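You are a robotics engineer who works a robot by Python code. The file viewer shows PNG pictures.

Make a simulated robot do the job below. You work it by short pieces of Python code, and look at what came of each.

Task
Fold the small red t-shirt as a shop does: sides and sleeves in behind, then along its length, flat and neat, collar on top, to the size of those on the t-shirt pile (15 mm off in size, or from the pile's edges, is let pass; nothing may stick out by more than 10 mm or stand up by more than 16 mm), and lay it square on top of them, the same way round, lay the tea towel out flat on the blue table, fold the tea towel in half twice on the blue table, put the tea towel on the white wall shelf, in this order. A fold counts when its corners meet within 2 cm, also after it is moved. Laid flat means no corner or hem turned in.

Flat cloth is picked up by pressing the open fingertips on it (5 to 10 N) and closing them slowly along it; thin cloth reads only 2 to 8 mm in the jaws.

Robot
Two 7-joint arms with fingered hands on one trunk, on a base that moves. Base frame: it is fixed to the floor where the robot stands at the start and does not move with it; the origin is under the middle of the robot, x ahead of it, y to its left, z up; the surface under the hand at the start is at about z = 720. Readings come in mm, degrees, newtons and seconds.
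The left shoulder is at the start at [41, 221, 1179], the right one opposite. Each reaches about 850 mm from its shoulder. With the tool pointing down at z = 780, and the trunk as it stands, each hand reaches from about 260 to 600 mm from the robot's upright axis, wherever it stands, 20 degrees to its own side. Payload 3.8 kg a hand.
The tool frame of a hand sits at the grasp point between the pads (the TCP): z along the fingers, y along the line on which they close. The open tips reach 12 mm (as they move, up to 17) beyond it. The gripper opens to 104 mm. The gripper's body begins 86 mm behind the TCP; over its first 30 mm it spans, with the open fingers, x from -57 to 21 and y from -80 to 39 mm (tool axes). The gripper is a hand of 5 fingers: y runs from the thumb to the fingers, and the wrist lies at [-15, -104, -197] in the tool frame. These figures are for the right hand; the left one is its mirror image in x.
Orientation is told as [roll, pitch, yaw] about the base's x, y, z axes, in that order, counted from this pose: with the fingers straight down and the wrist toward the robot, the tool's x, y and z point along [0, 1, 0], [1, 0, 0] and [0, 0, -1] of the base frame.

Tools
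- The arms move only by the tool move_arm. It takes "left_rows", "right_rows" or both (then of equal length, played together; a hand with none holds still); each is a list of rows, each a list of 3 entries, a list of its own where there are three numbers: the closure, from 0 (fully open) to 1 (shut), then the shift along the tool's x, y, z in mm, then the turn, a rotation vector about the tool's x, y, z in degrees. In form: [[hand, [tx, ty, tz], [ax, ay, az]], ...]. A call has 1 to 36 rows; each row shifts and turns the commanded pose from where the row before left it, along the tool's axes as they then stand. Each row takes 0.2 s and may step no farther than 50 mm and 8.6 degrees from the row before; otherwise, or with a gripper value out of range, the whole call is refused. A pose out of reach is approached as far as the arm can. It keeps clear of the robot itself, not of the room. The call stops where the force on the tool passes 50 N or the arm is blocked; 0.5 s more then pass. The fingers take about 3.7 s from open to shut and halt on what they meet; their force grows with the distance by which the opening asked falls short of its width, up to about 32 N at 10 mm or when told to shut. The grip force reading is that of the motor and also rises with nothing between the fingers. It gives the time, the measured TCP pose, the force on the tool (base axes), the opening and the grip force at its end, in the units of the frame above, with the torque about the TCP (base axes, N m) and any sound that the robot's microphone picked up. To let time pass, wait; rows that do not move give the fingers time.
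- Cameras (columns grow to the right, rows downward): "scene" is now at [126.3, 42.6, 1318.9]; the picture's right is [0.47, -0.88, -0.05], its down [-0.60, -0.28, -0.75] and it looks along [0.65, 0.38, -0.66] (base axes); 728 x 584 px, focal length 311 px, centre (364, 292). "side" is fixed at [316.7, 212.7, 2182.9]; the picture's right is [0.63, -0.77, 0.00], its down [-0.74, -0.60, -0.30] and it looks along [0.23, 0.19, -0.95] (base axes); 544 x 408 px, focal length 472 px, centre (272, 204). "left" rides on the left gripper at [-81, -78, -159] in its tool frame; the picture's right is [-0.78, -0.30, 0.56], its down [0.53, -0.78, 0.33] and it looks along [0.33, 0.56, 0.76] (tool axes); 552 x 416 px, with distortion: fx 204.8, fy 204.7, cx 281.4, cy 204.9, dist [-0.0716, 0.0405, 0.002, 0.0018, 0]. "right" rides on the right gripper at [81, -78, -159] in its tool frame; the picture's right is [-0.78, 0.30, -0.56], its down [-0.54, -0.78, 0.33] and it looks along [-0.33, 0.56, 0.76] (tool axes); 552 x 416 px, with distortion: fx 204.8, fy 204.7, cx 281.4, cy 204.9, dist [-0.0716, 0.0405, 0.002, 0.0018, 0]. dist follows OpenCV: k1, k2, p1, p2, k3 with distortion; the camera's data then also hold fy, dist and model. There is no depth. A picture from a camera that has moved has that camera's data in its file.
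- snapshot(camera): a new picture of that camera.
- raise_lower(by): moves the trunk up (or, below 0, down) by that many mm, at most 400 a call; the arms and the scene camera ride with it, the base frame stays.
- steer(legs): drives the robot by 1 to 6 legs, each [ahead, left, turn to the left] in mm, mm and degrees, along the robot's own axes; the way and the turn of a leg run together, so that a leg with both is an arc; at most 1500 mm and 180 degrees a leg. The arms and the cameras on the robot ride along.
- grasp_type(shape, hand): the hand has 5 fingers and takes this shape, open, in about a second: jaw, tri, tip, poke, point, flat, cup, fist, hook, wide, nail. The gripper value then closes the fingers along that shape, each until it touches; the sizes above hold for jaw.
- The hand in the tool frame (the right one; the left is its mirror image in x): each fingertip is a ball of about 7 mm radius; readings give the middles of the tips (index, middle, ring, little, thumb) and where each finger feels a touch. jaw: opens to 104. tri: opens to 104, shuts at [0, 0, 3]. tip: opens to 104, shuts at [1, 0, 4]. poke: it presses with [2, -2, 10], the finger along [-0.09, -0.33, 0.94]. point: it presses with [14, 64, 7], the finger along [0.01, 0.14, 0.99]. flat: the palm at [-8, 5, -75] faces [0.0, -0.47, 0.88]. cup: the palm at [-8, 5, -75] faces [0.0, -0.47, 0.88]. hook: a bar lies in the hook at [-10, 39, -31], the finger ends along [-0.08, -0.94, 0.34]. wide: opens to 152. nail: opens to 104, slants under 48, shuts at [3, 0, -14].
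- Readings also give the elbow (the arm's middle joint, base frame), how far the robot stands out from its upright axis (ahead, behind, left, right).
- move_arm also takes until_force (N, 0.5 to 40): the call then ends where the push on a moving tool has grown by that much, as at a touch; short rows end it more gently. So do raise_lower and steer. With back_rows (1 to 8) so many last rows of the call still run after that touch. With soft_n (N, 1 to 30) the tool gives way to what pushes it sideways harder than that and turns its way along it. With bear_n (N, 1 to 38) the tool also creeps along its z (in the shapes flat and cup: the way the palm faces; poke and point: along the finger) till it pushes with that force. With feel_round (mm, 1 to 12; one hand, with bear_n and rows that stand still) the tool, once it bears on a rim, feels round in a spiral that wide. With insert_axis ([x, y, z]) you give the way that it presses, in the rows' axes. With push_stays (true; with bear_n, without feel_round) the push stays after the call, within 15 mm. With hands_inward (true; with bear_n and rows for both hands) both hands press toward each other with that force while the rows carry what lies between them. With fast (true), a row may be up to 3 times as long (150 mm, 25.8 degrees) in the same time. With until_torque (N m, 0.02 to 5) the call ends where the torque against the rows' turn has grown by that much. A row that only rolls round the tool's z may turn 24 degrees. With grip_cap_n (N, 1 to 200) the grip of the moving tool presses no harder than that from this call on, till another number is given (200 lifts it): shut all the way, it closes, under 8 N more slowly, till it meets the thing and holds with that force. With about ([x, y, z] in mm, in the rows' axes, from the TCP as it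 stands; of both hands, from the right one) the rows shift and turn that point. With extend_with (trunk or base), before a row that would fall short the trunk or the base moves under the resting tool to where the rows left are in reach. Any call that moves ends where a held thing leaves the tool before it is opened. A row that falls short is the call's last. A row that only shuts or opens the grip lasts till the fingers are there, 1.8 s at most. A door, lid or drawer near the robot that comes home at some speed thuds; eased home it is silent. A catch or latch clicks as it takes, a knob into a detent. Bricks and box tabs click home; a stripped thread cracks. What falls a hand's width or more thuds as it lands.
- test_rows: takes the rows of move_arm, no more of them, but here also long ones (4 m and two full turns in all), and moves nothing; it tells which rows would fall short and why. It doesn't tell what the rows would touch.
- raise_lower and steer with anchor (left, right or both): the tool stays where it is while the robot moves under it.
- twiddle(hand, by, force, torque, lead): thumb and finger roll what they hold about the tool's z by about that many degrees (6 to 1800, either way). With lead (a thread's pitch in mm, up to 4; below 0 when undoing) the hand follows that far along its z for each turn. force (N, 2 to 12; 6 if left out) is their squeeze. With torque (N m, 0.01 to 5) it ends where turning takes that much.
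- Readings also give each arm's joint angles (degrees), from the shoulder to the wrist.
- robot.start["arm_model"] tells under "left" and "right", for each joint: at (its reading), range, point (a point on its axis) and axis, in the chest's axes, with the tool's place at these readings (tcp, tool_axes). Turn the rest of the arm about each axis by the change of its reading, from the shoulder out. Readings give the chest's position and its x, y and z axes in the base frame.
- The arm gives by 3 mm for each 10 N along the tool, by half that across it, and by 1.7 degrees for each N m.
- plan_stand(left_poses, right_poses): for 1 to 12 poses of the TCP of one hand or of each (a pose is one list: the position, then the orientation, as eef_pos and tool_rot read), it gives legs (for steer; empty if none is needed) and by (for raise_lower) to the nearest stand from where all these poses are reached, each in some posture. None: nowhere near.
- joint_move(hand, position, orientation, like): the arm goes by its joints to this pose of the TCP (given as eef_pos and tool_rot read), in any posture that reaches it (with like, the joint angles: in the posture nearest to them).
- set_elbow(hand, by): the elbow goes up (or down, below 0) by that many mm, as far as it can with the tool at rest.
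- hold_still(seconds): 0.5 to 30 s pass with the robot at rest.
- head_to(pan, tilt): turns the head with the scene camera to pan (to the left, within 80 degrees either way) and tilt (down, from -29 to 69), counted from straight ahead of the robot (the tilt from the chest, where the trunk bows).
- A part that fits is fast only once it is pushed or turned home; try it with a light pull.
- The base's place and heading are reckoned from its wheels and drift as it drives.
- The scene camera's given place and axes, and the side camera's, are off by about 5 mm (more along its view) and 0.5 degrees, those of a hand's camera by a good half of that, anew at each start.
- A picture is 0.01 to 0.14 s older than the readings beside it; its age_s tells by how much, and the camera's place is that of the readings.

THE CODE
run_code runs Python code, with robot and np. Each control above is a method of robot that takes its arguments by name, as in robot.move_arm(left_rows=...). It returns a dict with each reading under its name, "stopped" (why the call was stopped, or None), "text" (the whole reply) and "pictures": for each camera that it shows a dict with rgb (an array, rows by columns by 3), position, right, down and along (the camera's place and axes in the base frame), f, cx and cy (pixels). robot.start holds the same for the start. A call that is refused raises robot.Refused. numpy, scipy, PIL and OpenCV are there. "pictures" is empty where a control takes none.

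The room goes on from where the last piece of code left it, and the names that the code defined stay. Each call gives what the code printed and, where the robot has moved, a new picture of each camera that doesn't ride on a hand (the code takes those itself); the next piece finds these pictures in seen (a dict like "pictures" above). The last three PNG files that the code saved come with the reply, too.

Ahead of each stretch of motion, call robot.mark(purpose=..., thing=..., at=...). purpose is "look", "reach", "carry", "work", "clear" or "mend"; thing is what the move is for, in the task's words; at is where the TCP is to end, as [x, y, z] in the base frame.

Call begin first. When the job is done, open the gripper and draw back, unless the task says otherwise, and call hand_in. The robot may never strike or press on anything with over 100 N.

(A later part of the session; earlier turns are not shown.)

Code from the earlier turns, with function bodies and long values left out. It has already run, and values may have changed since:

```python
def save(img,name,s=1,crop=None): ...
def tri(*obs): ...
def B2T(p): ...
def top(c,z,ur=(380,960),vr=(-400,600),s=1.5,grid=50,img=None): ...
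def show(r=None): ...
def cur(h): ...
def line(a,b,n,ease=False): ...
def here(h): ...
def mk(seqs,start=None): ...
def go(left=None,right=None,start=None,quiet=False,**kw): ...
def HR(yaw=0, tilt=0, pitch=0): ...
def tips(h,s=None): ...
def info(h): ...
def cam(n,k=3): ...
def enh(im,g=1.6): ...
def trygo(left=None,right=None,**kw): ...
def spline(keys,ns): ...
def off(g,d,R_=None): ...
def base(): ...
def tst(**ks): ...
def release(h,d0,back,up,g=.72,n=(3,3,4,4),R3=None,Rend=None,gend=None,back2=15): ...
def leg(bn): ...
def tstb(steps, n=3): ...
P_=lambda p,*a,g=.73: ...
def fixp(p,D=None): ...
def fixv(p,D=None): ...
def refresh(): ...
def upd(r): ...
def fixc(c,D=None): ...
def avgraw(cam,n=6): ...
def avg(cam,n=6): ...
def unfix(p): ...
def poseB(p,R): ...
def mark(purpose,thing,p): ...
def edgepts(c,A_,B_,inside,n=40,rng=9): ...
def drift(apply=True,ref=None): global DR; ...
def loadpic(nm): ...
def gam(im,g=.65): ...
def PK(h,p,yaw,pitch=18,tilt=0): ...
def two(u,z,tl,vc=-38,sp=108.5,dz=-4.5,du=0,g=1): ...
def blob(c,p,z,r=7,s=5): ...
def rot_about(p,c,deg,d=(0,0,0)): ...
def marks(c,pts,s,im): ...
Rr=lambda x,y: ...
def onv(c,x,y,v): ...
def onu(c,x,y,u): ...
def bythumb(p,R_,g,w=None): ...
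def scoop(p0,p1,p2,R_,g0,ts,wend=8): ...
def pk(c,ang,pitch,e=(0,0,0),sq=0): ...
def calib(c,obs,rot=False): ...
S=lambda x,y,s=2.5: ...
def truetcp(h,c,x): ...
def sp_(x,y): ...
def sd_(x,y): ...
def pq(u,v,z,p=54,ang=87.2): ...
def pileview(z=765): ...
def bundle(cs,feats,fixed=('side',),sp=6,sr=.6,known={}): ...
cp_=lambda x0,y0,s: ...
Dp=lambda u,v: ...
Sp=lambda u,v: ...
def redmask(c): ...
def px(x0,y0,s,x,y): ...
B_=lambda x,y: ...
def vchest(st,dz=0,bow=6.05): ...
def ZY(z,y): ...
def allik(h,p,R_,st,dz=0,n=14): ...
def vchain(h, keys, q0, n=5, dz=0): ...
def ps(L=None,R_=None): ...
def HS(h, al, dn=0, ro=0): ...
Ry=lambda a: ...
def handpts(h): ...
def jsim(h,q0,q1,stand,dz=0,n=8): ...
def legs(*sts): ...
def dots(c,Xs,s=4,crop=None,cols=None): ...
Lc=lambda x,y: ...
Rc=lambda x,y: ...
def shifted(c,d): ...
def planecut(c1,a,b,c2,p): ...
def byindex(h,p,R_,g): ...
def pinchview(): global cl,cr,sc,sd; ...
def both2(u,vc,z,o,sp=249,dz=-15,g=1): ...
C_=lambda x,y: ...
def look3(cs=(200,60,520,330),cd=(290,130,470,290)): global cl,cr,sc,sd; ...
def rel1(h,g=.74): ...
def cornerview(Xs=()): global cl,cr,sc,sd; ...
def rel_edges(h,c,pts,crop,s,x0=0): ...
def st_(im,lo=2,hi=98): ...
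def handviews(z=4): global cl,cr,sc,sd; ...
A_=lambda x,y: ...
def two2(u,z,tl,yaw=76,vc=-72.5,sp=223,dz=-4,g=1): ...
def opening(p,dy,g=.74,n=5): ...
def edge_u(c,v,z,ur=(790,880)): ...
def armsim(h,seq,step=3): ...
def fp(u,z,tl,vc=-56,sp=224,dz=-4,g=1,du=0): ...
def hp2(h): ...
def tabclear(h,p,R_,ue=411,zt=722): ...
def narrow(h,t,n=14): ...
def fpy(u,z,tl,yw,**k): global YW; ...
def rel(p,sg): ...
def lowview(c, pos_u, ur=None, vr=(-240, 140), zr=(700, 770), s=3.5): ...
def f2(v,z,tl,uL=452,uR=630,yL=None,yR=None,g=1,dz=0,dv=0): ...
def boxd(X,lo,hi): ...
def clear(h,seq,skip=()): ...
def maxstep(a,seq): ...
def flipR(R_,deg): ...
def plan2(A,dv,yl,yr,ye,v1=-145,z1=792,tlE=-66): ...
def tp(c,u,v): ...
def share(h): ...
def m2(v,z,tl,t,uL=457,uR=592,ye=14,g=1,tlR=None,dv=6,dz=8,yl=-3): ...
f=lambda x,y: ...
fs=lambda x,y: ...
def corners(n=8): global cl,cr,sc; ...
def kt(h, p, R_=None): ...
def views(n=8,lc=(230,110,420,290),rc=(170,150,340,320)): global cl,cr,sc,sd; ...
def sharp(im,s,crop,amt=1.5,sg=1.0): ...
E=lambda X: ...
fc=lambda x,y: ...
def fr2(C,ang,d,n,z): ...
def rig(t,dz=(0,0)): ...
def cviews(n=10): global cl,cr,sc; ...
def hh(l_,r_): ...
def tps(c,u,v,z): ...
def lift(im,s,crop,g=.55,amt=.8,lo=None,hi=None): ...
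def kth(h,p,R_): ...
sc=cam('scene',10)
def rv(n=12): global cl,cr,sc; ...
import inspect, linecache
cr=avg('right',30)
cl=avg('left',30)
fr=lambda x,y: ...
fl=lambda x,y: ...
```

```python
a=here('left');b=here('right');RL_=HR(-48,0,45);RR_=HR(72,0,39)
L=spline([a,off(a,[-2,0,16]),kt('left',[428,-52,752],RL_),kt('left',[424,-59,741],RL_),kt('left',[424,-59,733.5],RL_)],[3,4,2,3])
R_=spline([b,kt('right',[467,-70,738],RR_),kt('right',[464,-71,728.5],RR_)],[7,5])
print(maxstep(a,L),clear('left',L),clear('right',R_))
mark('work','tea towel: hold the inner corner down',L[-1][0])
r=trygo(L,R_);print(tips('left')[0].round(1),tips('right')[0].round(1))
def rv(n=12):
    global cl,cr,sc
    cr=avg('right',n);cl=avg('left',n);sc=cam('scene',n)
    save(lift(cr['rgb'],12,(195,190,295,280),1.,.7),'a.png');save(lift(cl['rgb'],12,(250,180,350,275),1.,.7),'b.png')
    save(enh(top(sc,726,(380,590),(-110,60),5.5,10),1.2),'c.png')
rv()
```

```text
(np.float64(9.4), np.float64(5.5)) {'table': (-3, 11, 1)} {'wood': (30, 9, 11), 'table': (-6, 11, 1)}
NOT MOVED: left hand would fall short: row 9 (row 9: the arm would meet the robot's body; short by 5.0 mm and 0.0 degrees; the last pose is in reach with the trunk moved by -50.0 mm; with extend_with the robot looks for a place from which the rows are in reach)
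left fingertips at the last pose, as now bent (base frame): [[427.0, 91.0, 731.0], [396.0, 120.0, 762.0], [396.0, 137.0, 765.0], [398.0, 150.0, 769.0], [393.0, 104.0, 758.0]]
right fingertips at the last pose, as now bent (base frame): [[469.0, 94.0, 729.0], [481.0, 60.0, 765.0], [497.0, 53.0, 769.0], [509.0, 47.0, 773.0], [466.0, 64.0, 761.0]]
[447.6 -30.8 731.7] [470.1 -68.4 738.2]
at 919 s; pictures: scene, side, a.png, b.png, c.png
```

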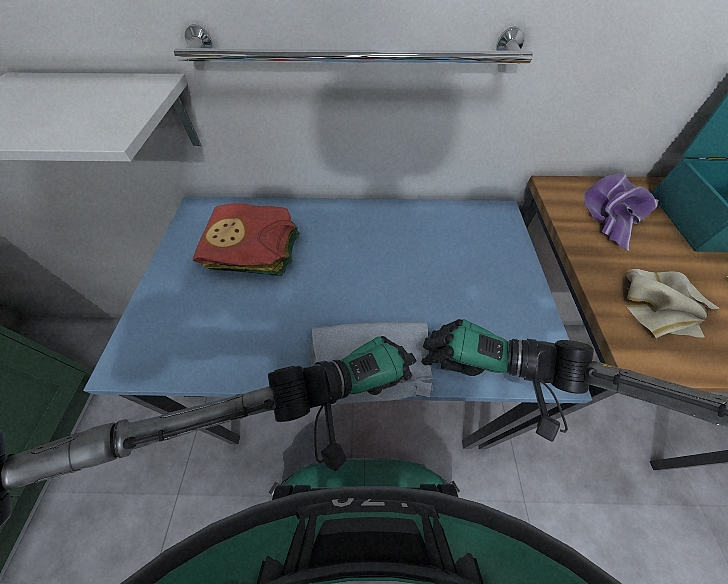

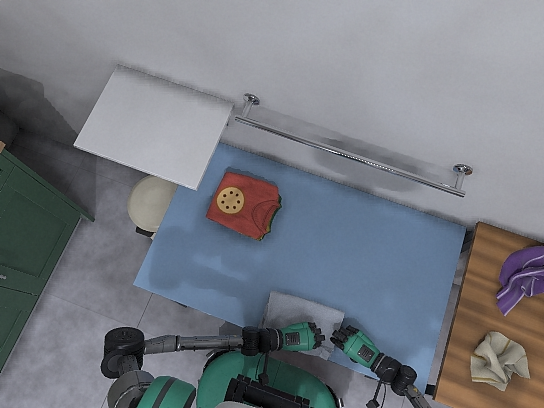

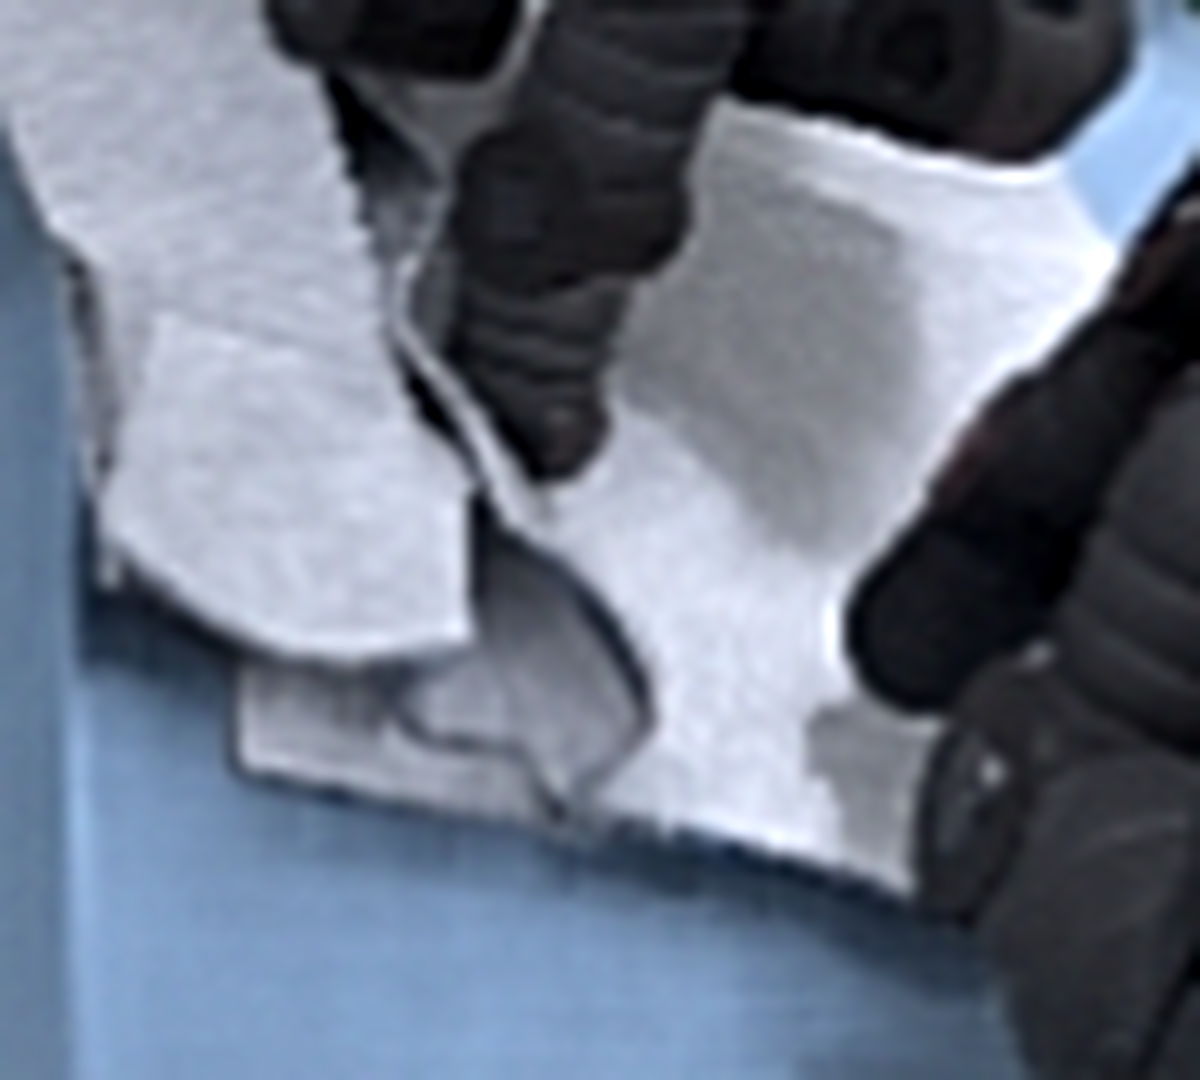

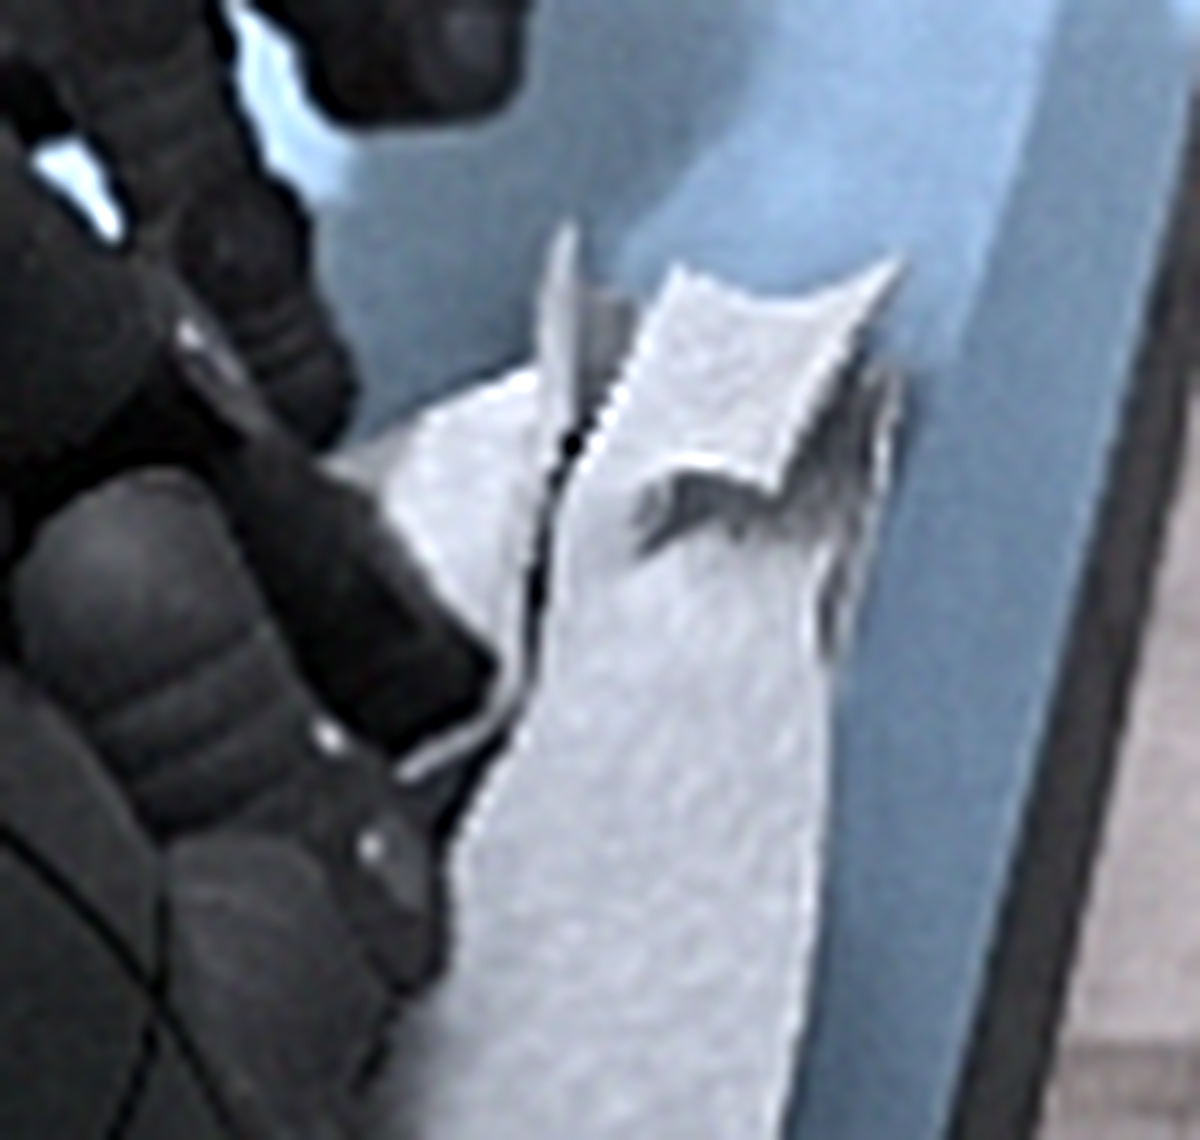

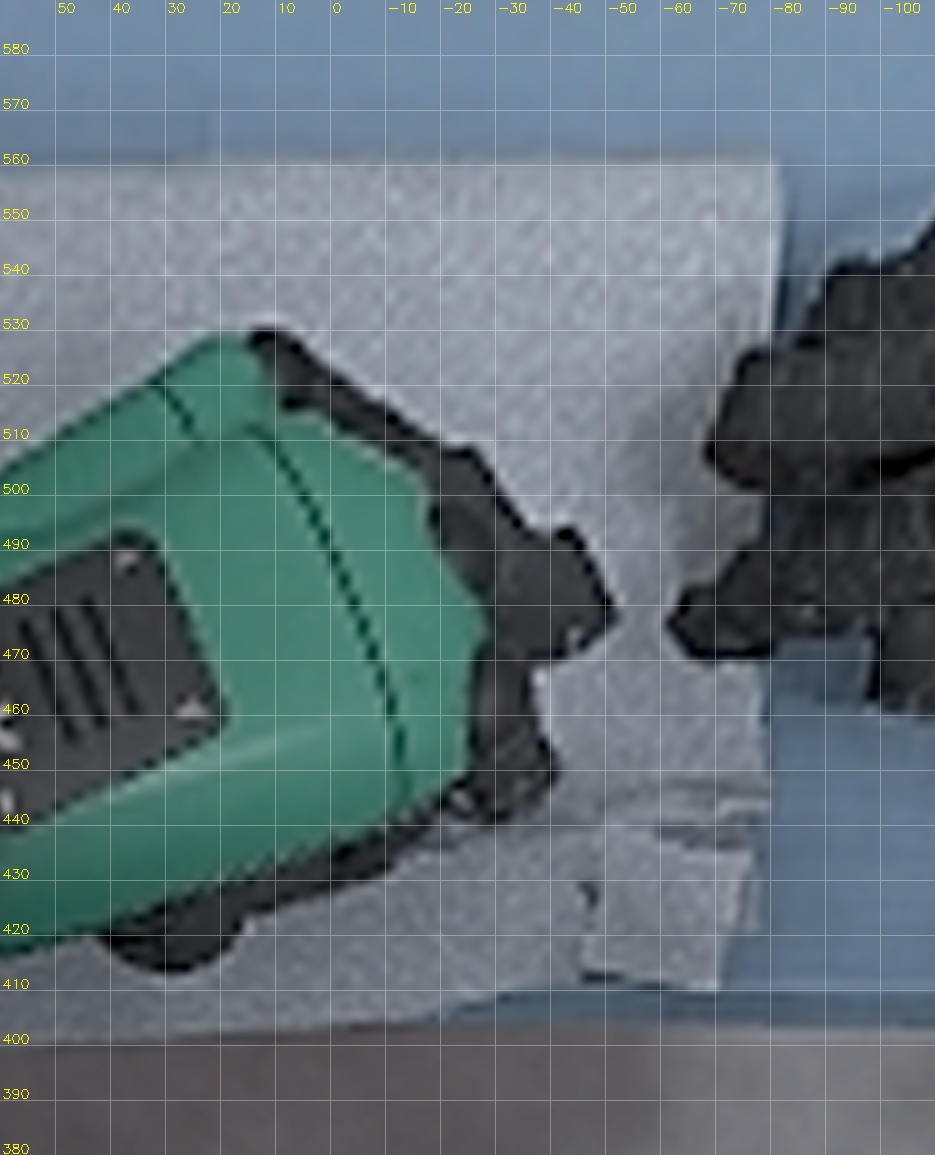

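```python
a=here('left');b=here('right')
for yw,p in ((-55,45),(-60,42),(-66,40),(-66,45),(-72,42),(-60,36)):
    RL_=HR(yw,0,p)
    L=spline([a,off(a,[-2,0,16]),kt('left',[428,-52,752],RL_),kt('left',[424,-59,741],RL_),kt('left',[424,-59,733.5],RL_)],[3,4,2,3])
    R_=spline([b,kt('right',[467,-70,738],RR_),kt('right',[464,-71,728.5],RR_)],[7,5])
    R2=line(R_[-1],kt('right',[447,-73,726],RR_),6)
    t=robot.test_rows(**mk({'left':L+[L[-1]]*6,'right':R_+R2}))['text']
    print(yw,p,clear('left',L),'|',' '.join(l[:200] for l in t.split('\n') if 'fingertips' not in l))
```

```text
-55 45 {'table': (-3, 11, 1)} | every row is in reach
-60 42 {'table': (-3, 11, 1)} | every row is in reach
-66 40 {'table': (-2, 11, 1)} | every row is in reach
-66 45 {'table': (-3, 11, 1)} | every row is in reach
-72 42 {'table': (-3, 11, 1)} | every row is in reach
-60 36 {'table': (-2, 11, 1)} | every row is in reach
at 919 s; pictures: scene, side
```

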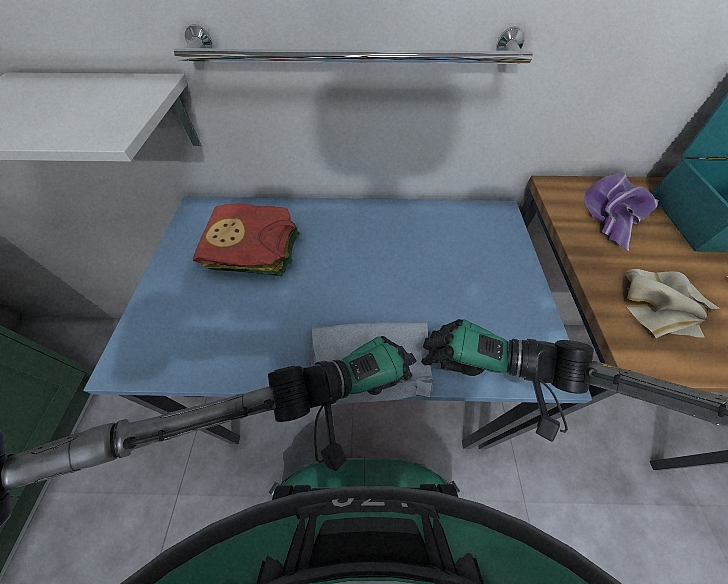

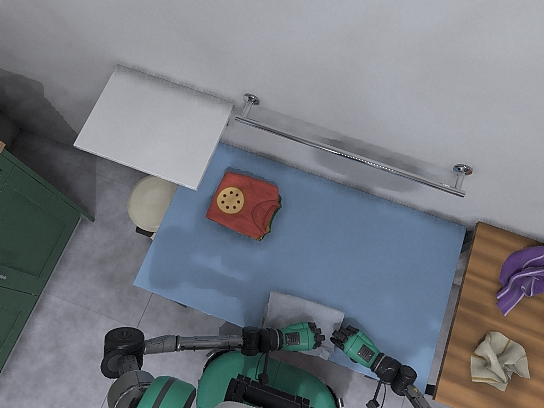

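```python
a=here('left');b=here('right');RL_=HR(-58,0,42)
L=spline([a,off(a,[-2,0,16]),kt('left',[428,-52,752],RL_),kt('left',[424,-59,742],RL_)],[3,4,3])
R_=spline([b,kt('right',[467,-70,737],RR_),kt('right',[465,-71,730],RR_)],[6,4])
mark('work','tea towel: hold the inner corner down',L[-1][0])
r=trygo(L,R_);print(tips('left')[0].round(1),tips('right')[0].round(1))
rv()
```

```text
t 921.7 stopped None
  left T [422.6 -53.2 740.1] rpyT [  0.1 -41.7 -57.7] F [ 1.  -1.5  0.7] w 0.0 gf 0.2 q [ -1.  30. -56. 106.  -6.   1.  17.] elb [149. 393. 917.]
  right T [466.8 -72.2 732.1] rpyT [ -0.1 -39.   72. ] F [-0.4  0.3  0.5] w 0.0 gf 0.0 q [ 22.  64. -68.  98.  -5.  36.  40.] elb [ 225. -422. 1041.]
[421.6 -55.9 738.6] [464.8 -70.6 730.1]
at 922 s; pictures: scene, side, a.png, b.png, c.png
```

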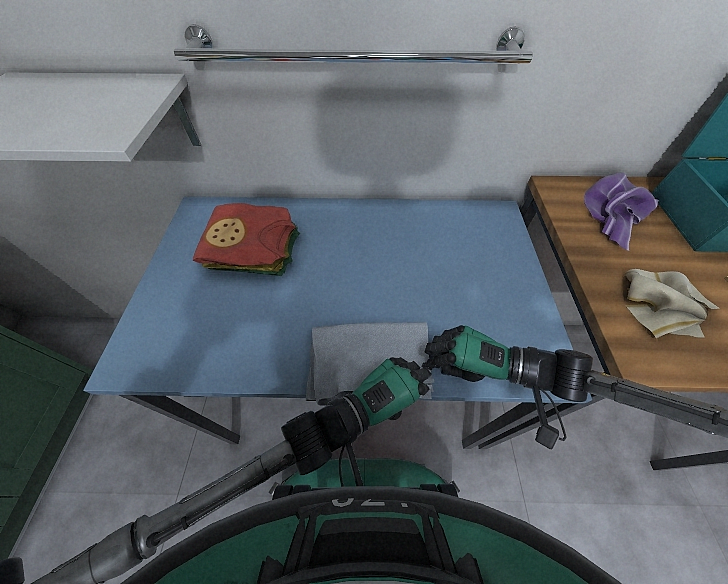

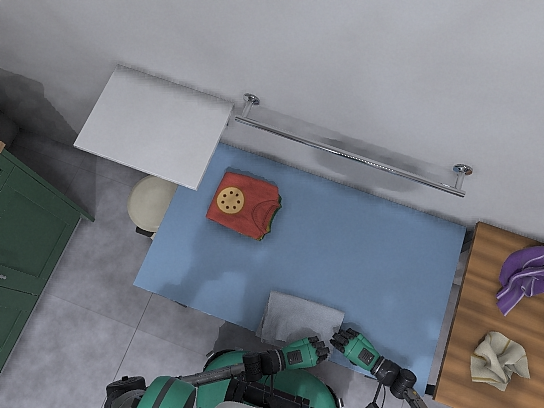

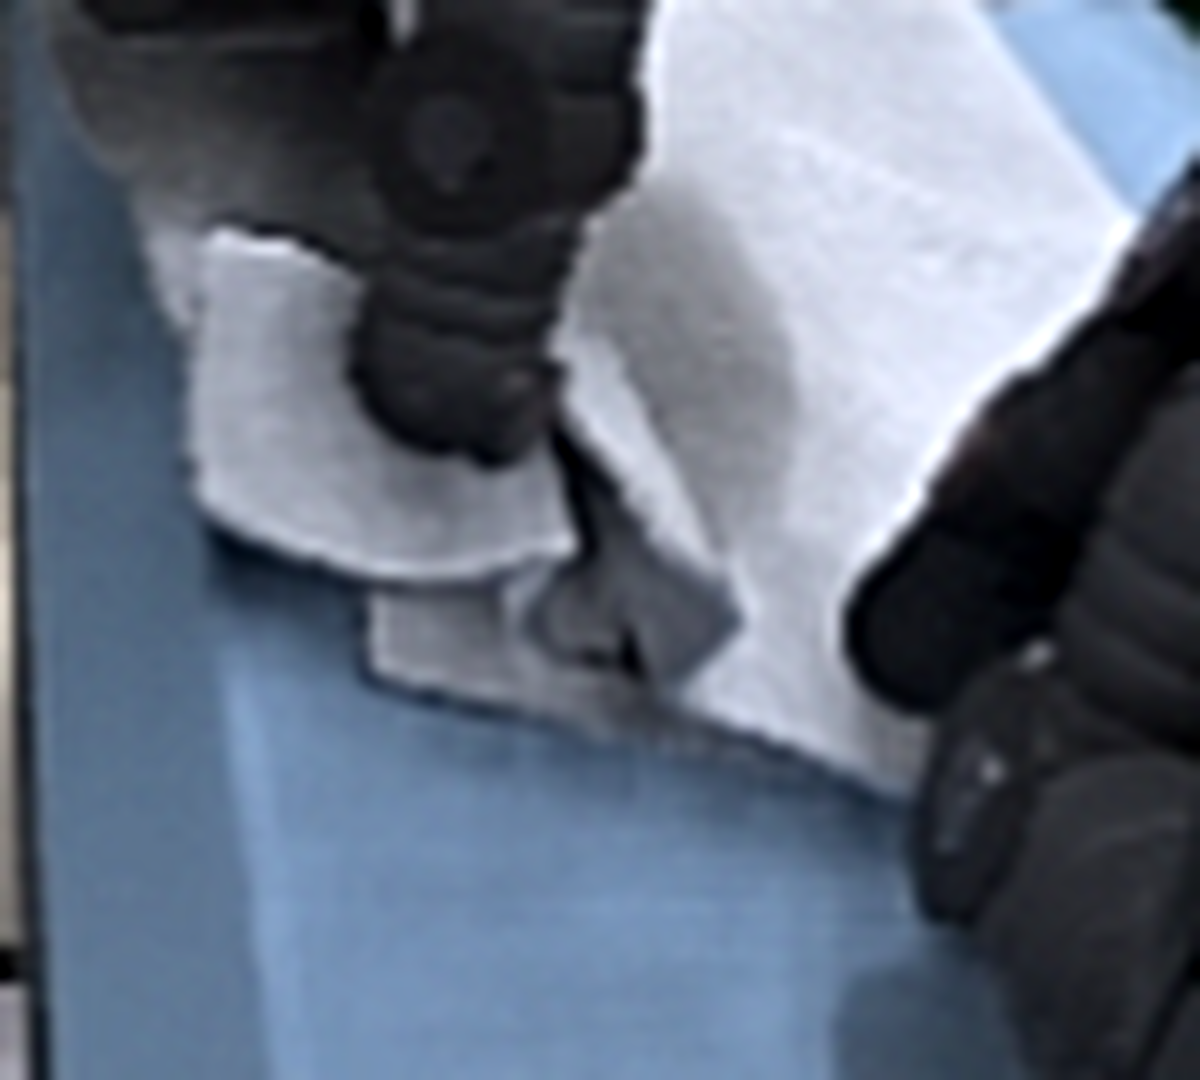

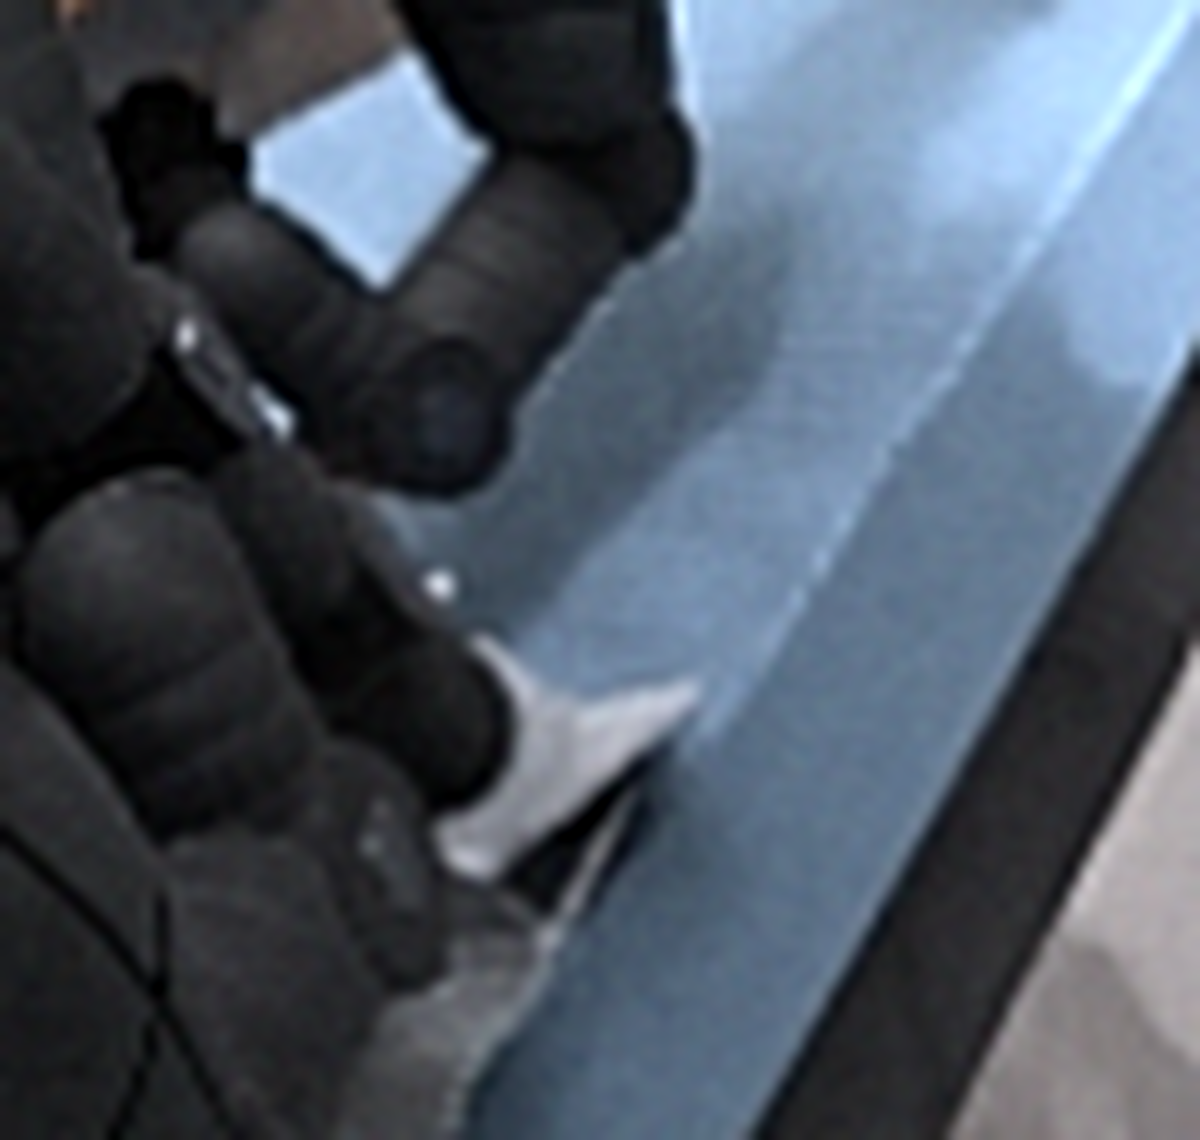

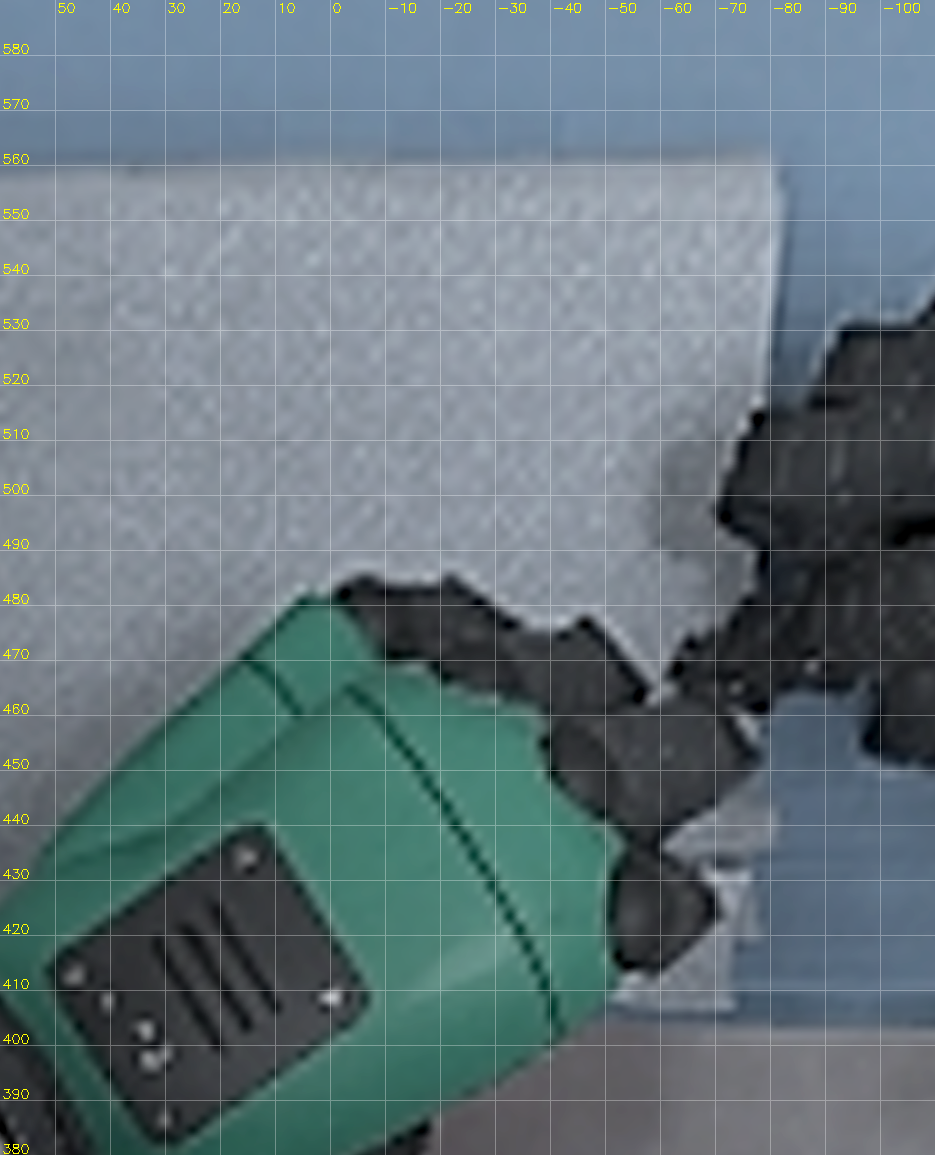

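```python
a=here('left');b=here('right')
L=line(a,kt('left',[423.5,-58,732]),3);R_=line(b,kt('right',[465,-70.5,727]),3)
go(L,R_)
a=here('left');go([a]*3,bear_n=3.5,push_stays=True)
print(tips('left')[0].round(1),tips('right')[0].round(1))
rv()
```

```text
t 922.7 stopped None
  left T [424.1 -55.1 734.1] rpyT [  0.1 -41.7 -57.8] F [ 1.  -1.1  1.8] w 0.0 gf 0.1 q [ -0.  29. -56. 104.  -6.   2.  17.] elb [151. 389. 915.]
  right T [467.  -71.9 729.6] rpyT [ -0.1 -39.   72. ] F [-0.2  0.5  1.4] w 0.0 gf 0.1 q [ 22.  64. -68.  98.  -5.  36.  40.] elb [ 225. -421. 1039.]
t 923.6 stopped None
  left T [424.6 -55.  733.3] rpyT [  0.1 -41.7 -57.8] F [ 0.4 -1.2  3.3] w 0.0 gf 0.1 q [ -0.  29. -56. 104.  -6.   2.  17.] elb [151. 389. 915.]
  right T [466.9 -72.1 729.5] rpyT [ -0.1 -39.   72. ] F [0.  0.6 1.6] w 0.0 gf 0.0 q [ 22.  64. -68.  98.  -5.  36.  40.] elb [ 225. -421. 1039.]
[423.7 -58.8 732.3] [466.1 -68.5 728.7]
at 924 s; pictures: scene, side, a.png, b.png, c.png
```

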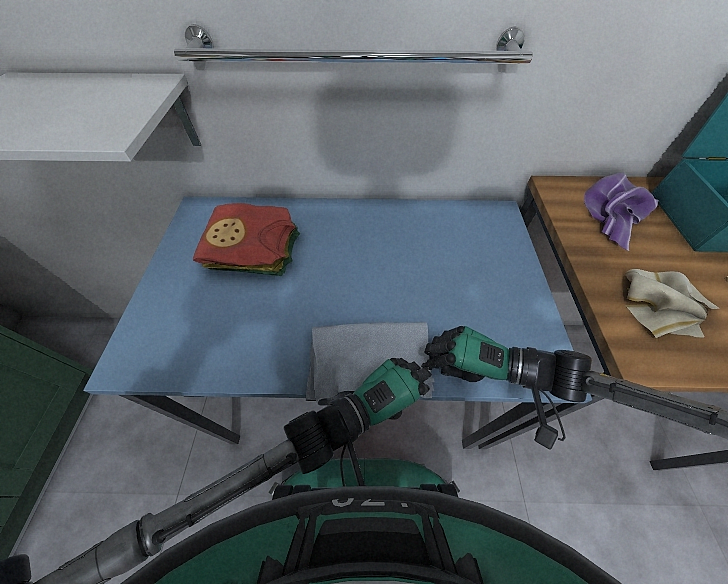

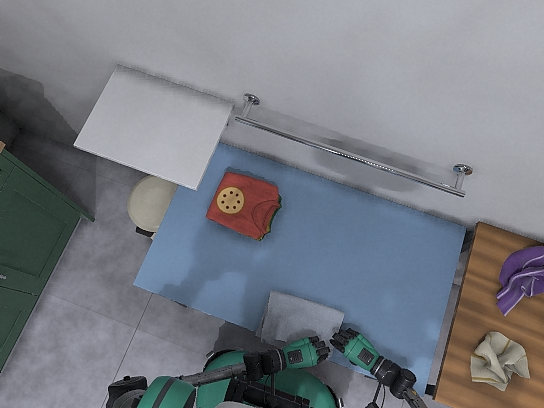

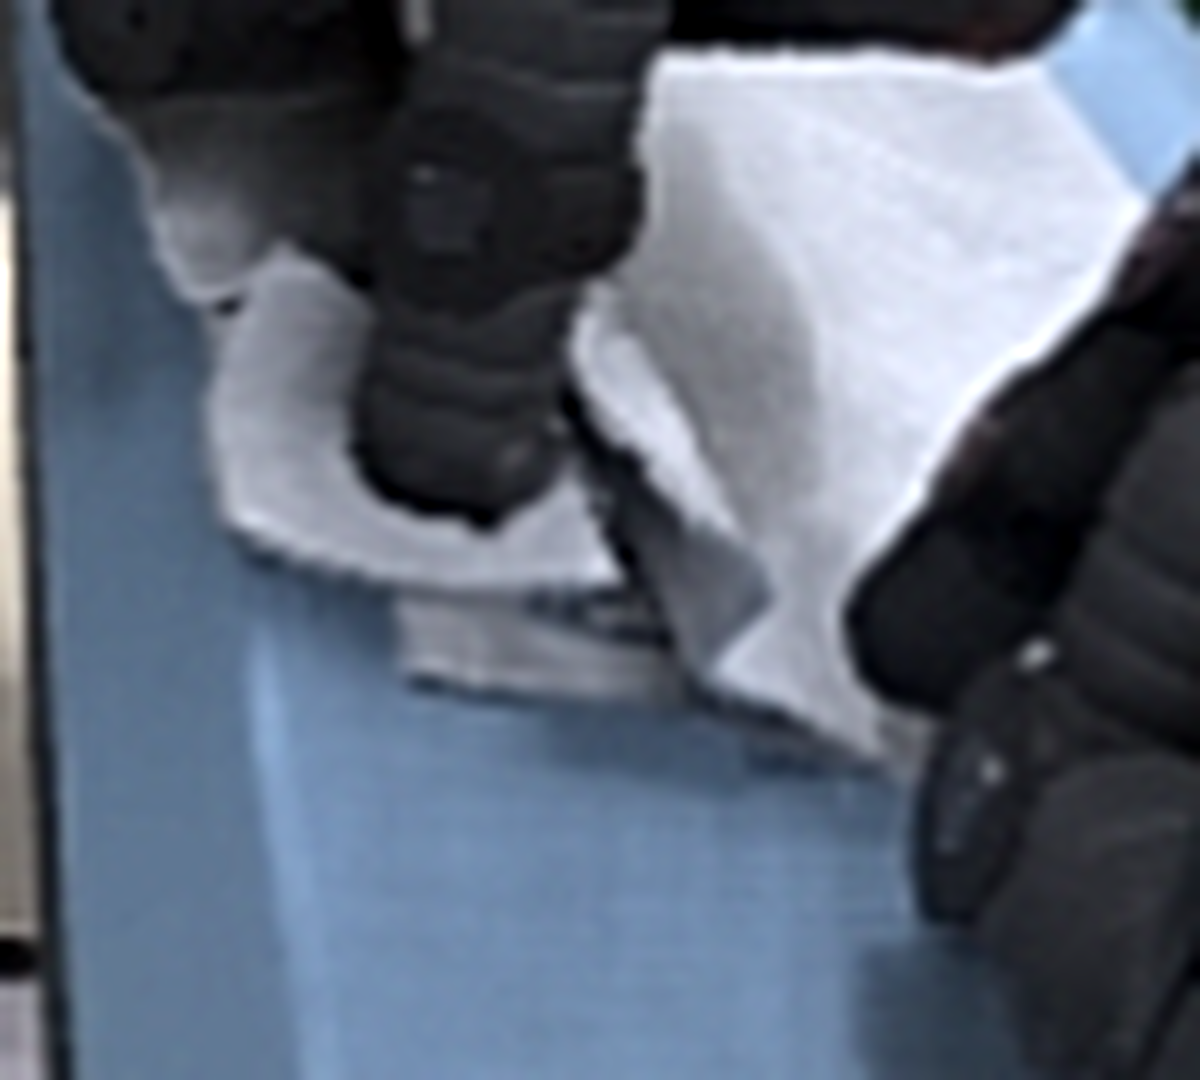

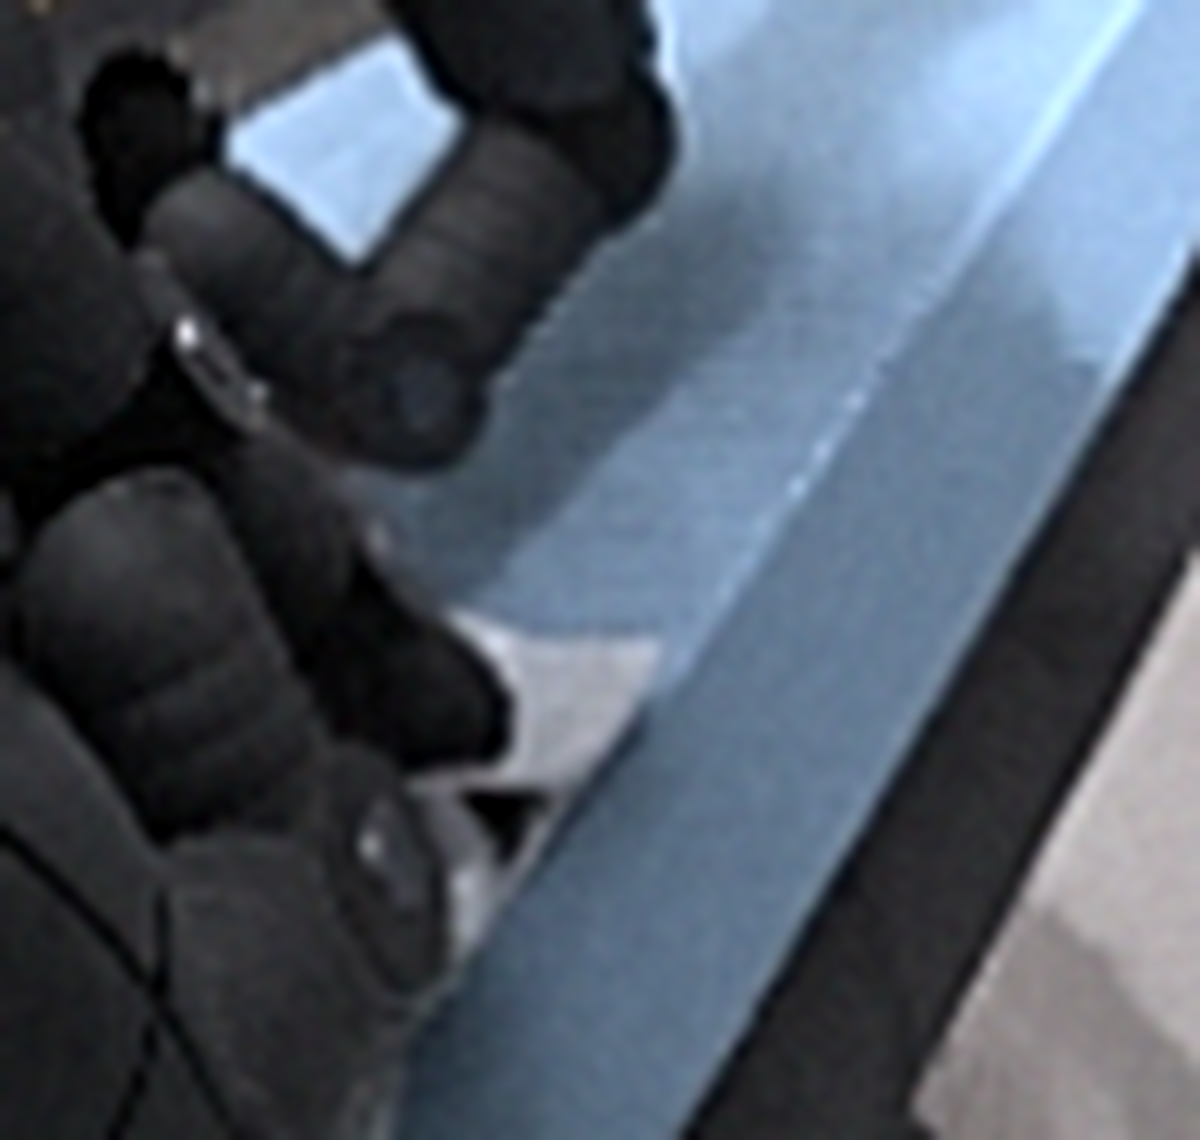

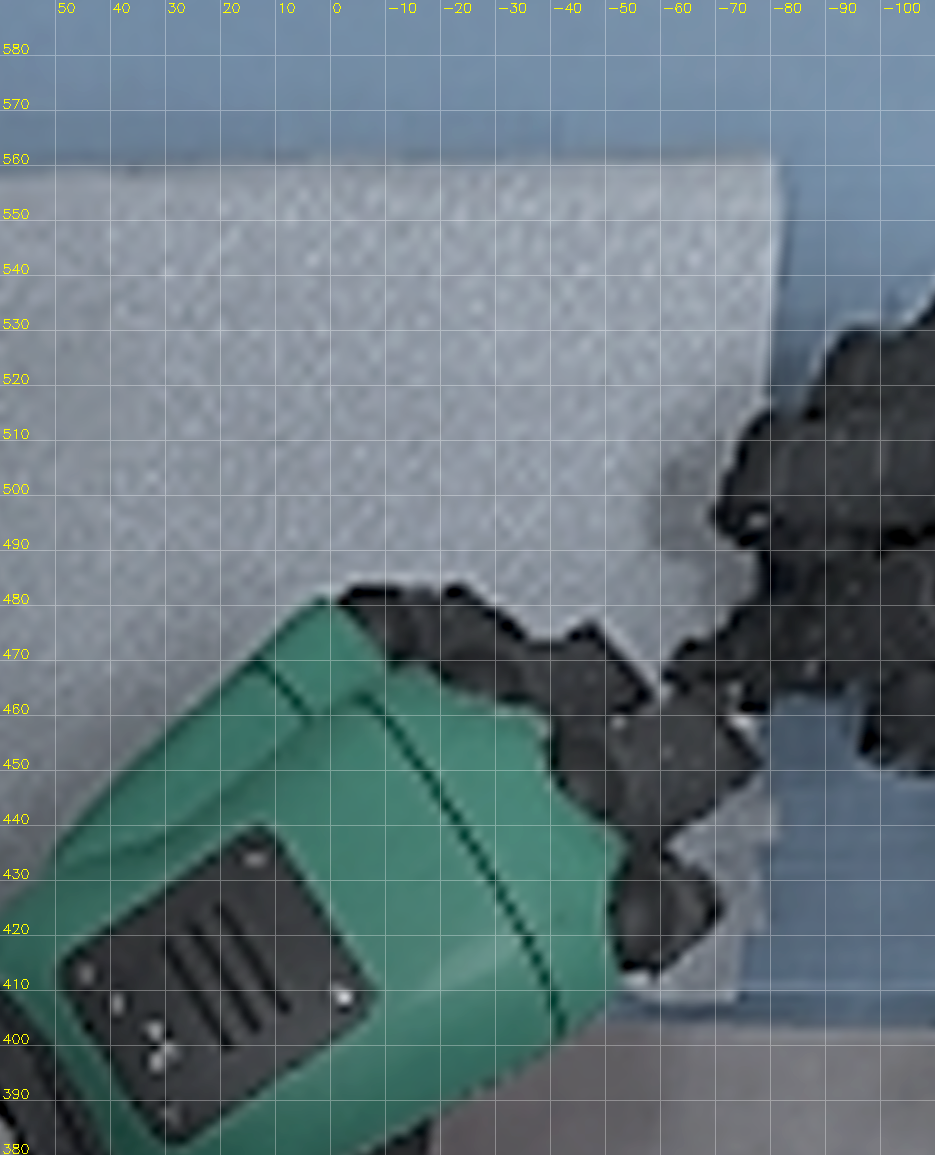

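```python
b=cur('right') if False else here('right')
R_=line(off(b,[0,0,-.5]),off(b,[-9,1,-.5]),5)
mark('work','tea towel: draw the top corner out to the others',R_[-1][0])
r=trygo(right=R_+[R_[-1]]*2)
print(tips('left')[0].round(1),tips('right')[0].round(1))
rv()
```

```text
t 925.5 stopped None
  left T [424.5 -55.1 733.4] rpyT [  0.1 -41.7 -57.8] F [ 0.5 -1.2  3.4] w 0.0 gf 0.0 q [ -0.  29. -56. 104.  -6.   2.  17.] elb [151. 389. 915.]
  right T [458.2 -71.6 729.2] rpyT [ -0.1 -39.   72. ] F [0.5 0.7 2.1] w 0.0 gf 0.1 q [ 21.  65. -67.  99.  -4.  35.  38.] elb [ 220. -423. 1041.]
[423.6 -58.9 732.4] [455.6 -70.3 727.2]
at 925 s; pictures: scene, side, a.png, b.png, c.png
```

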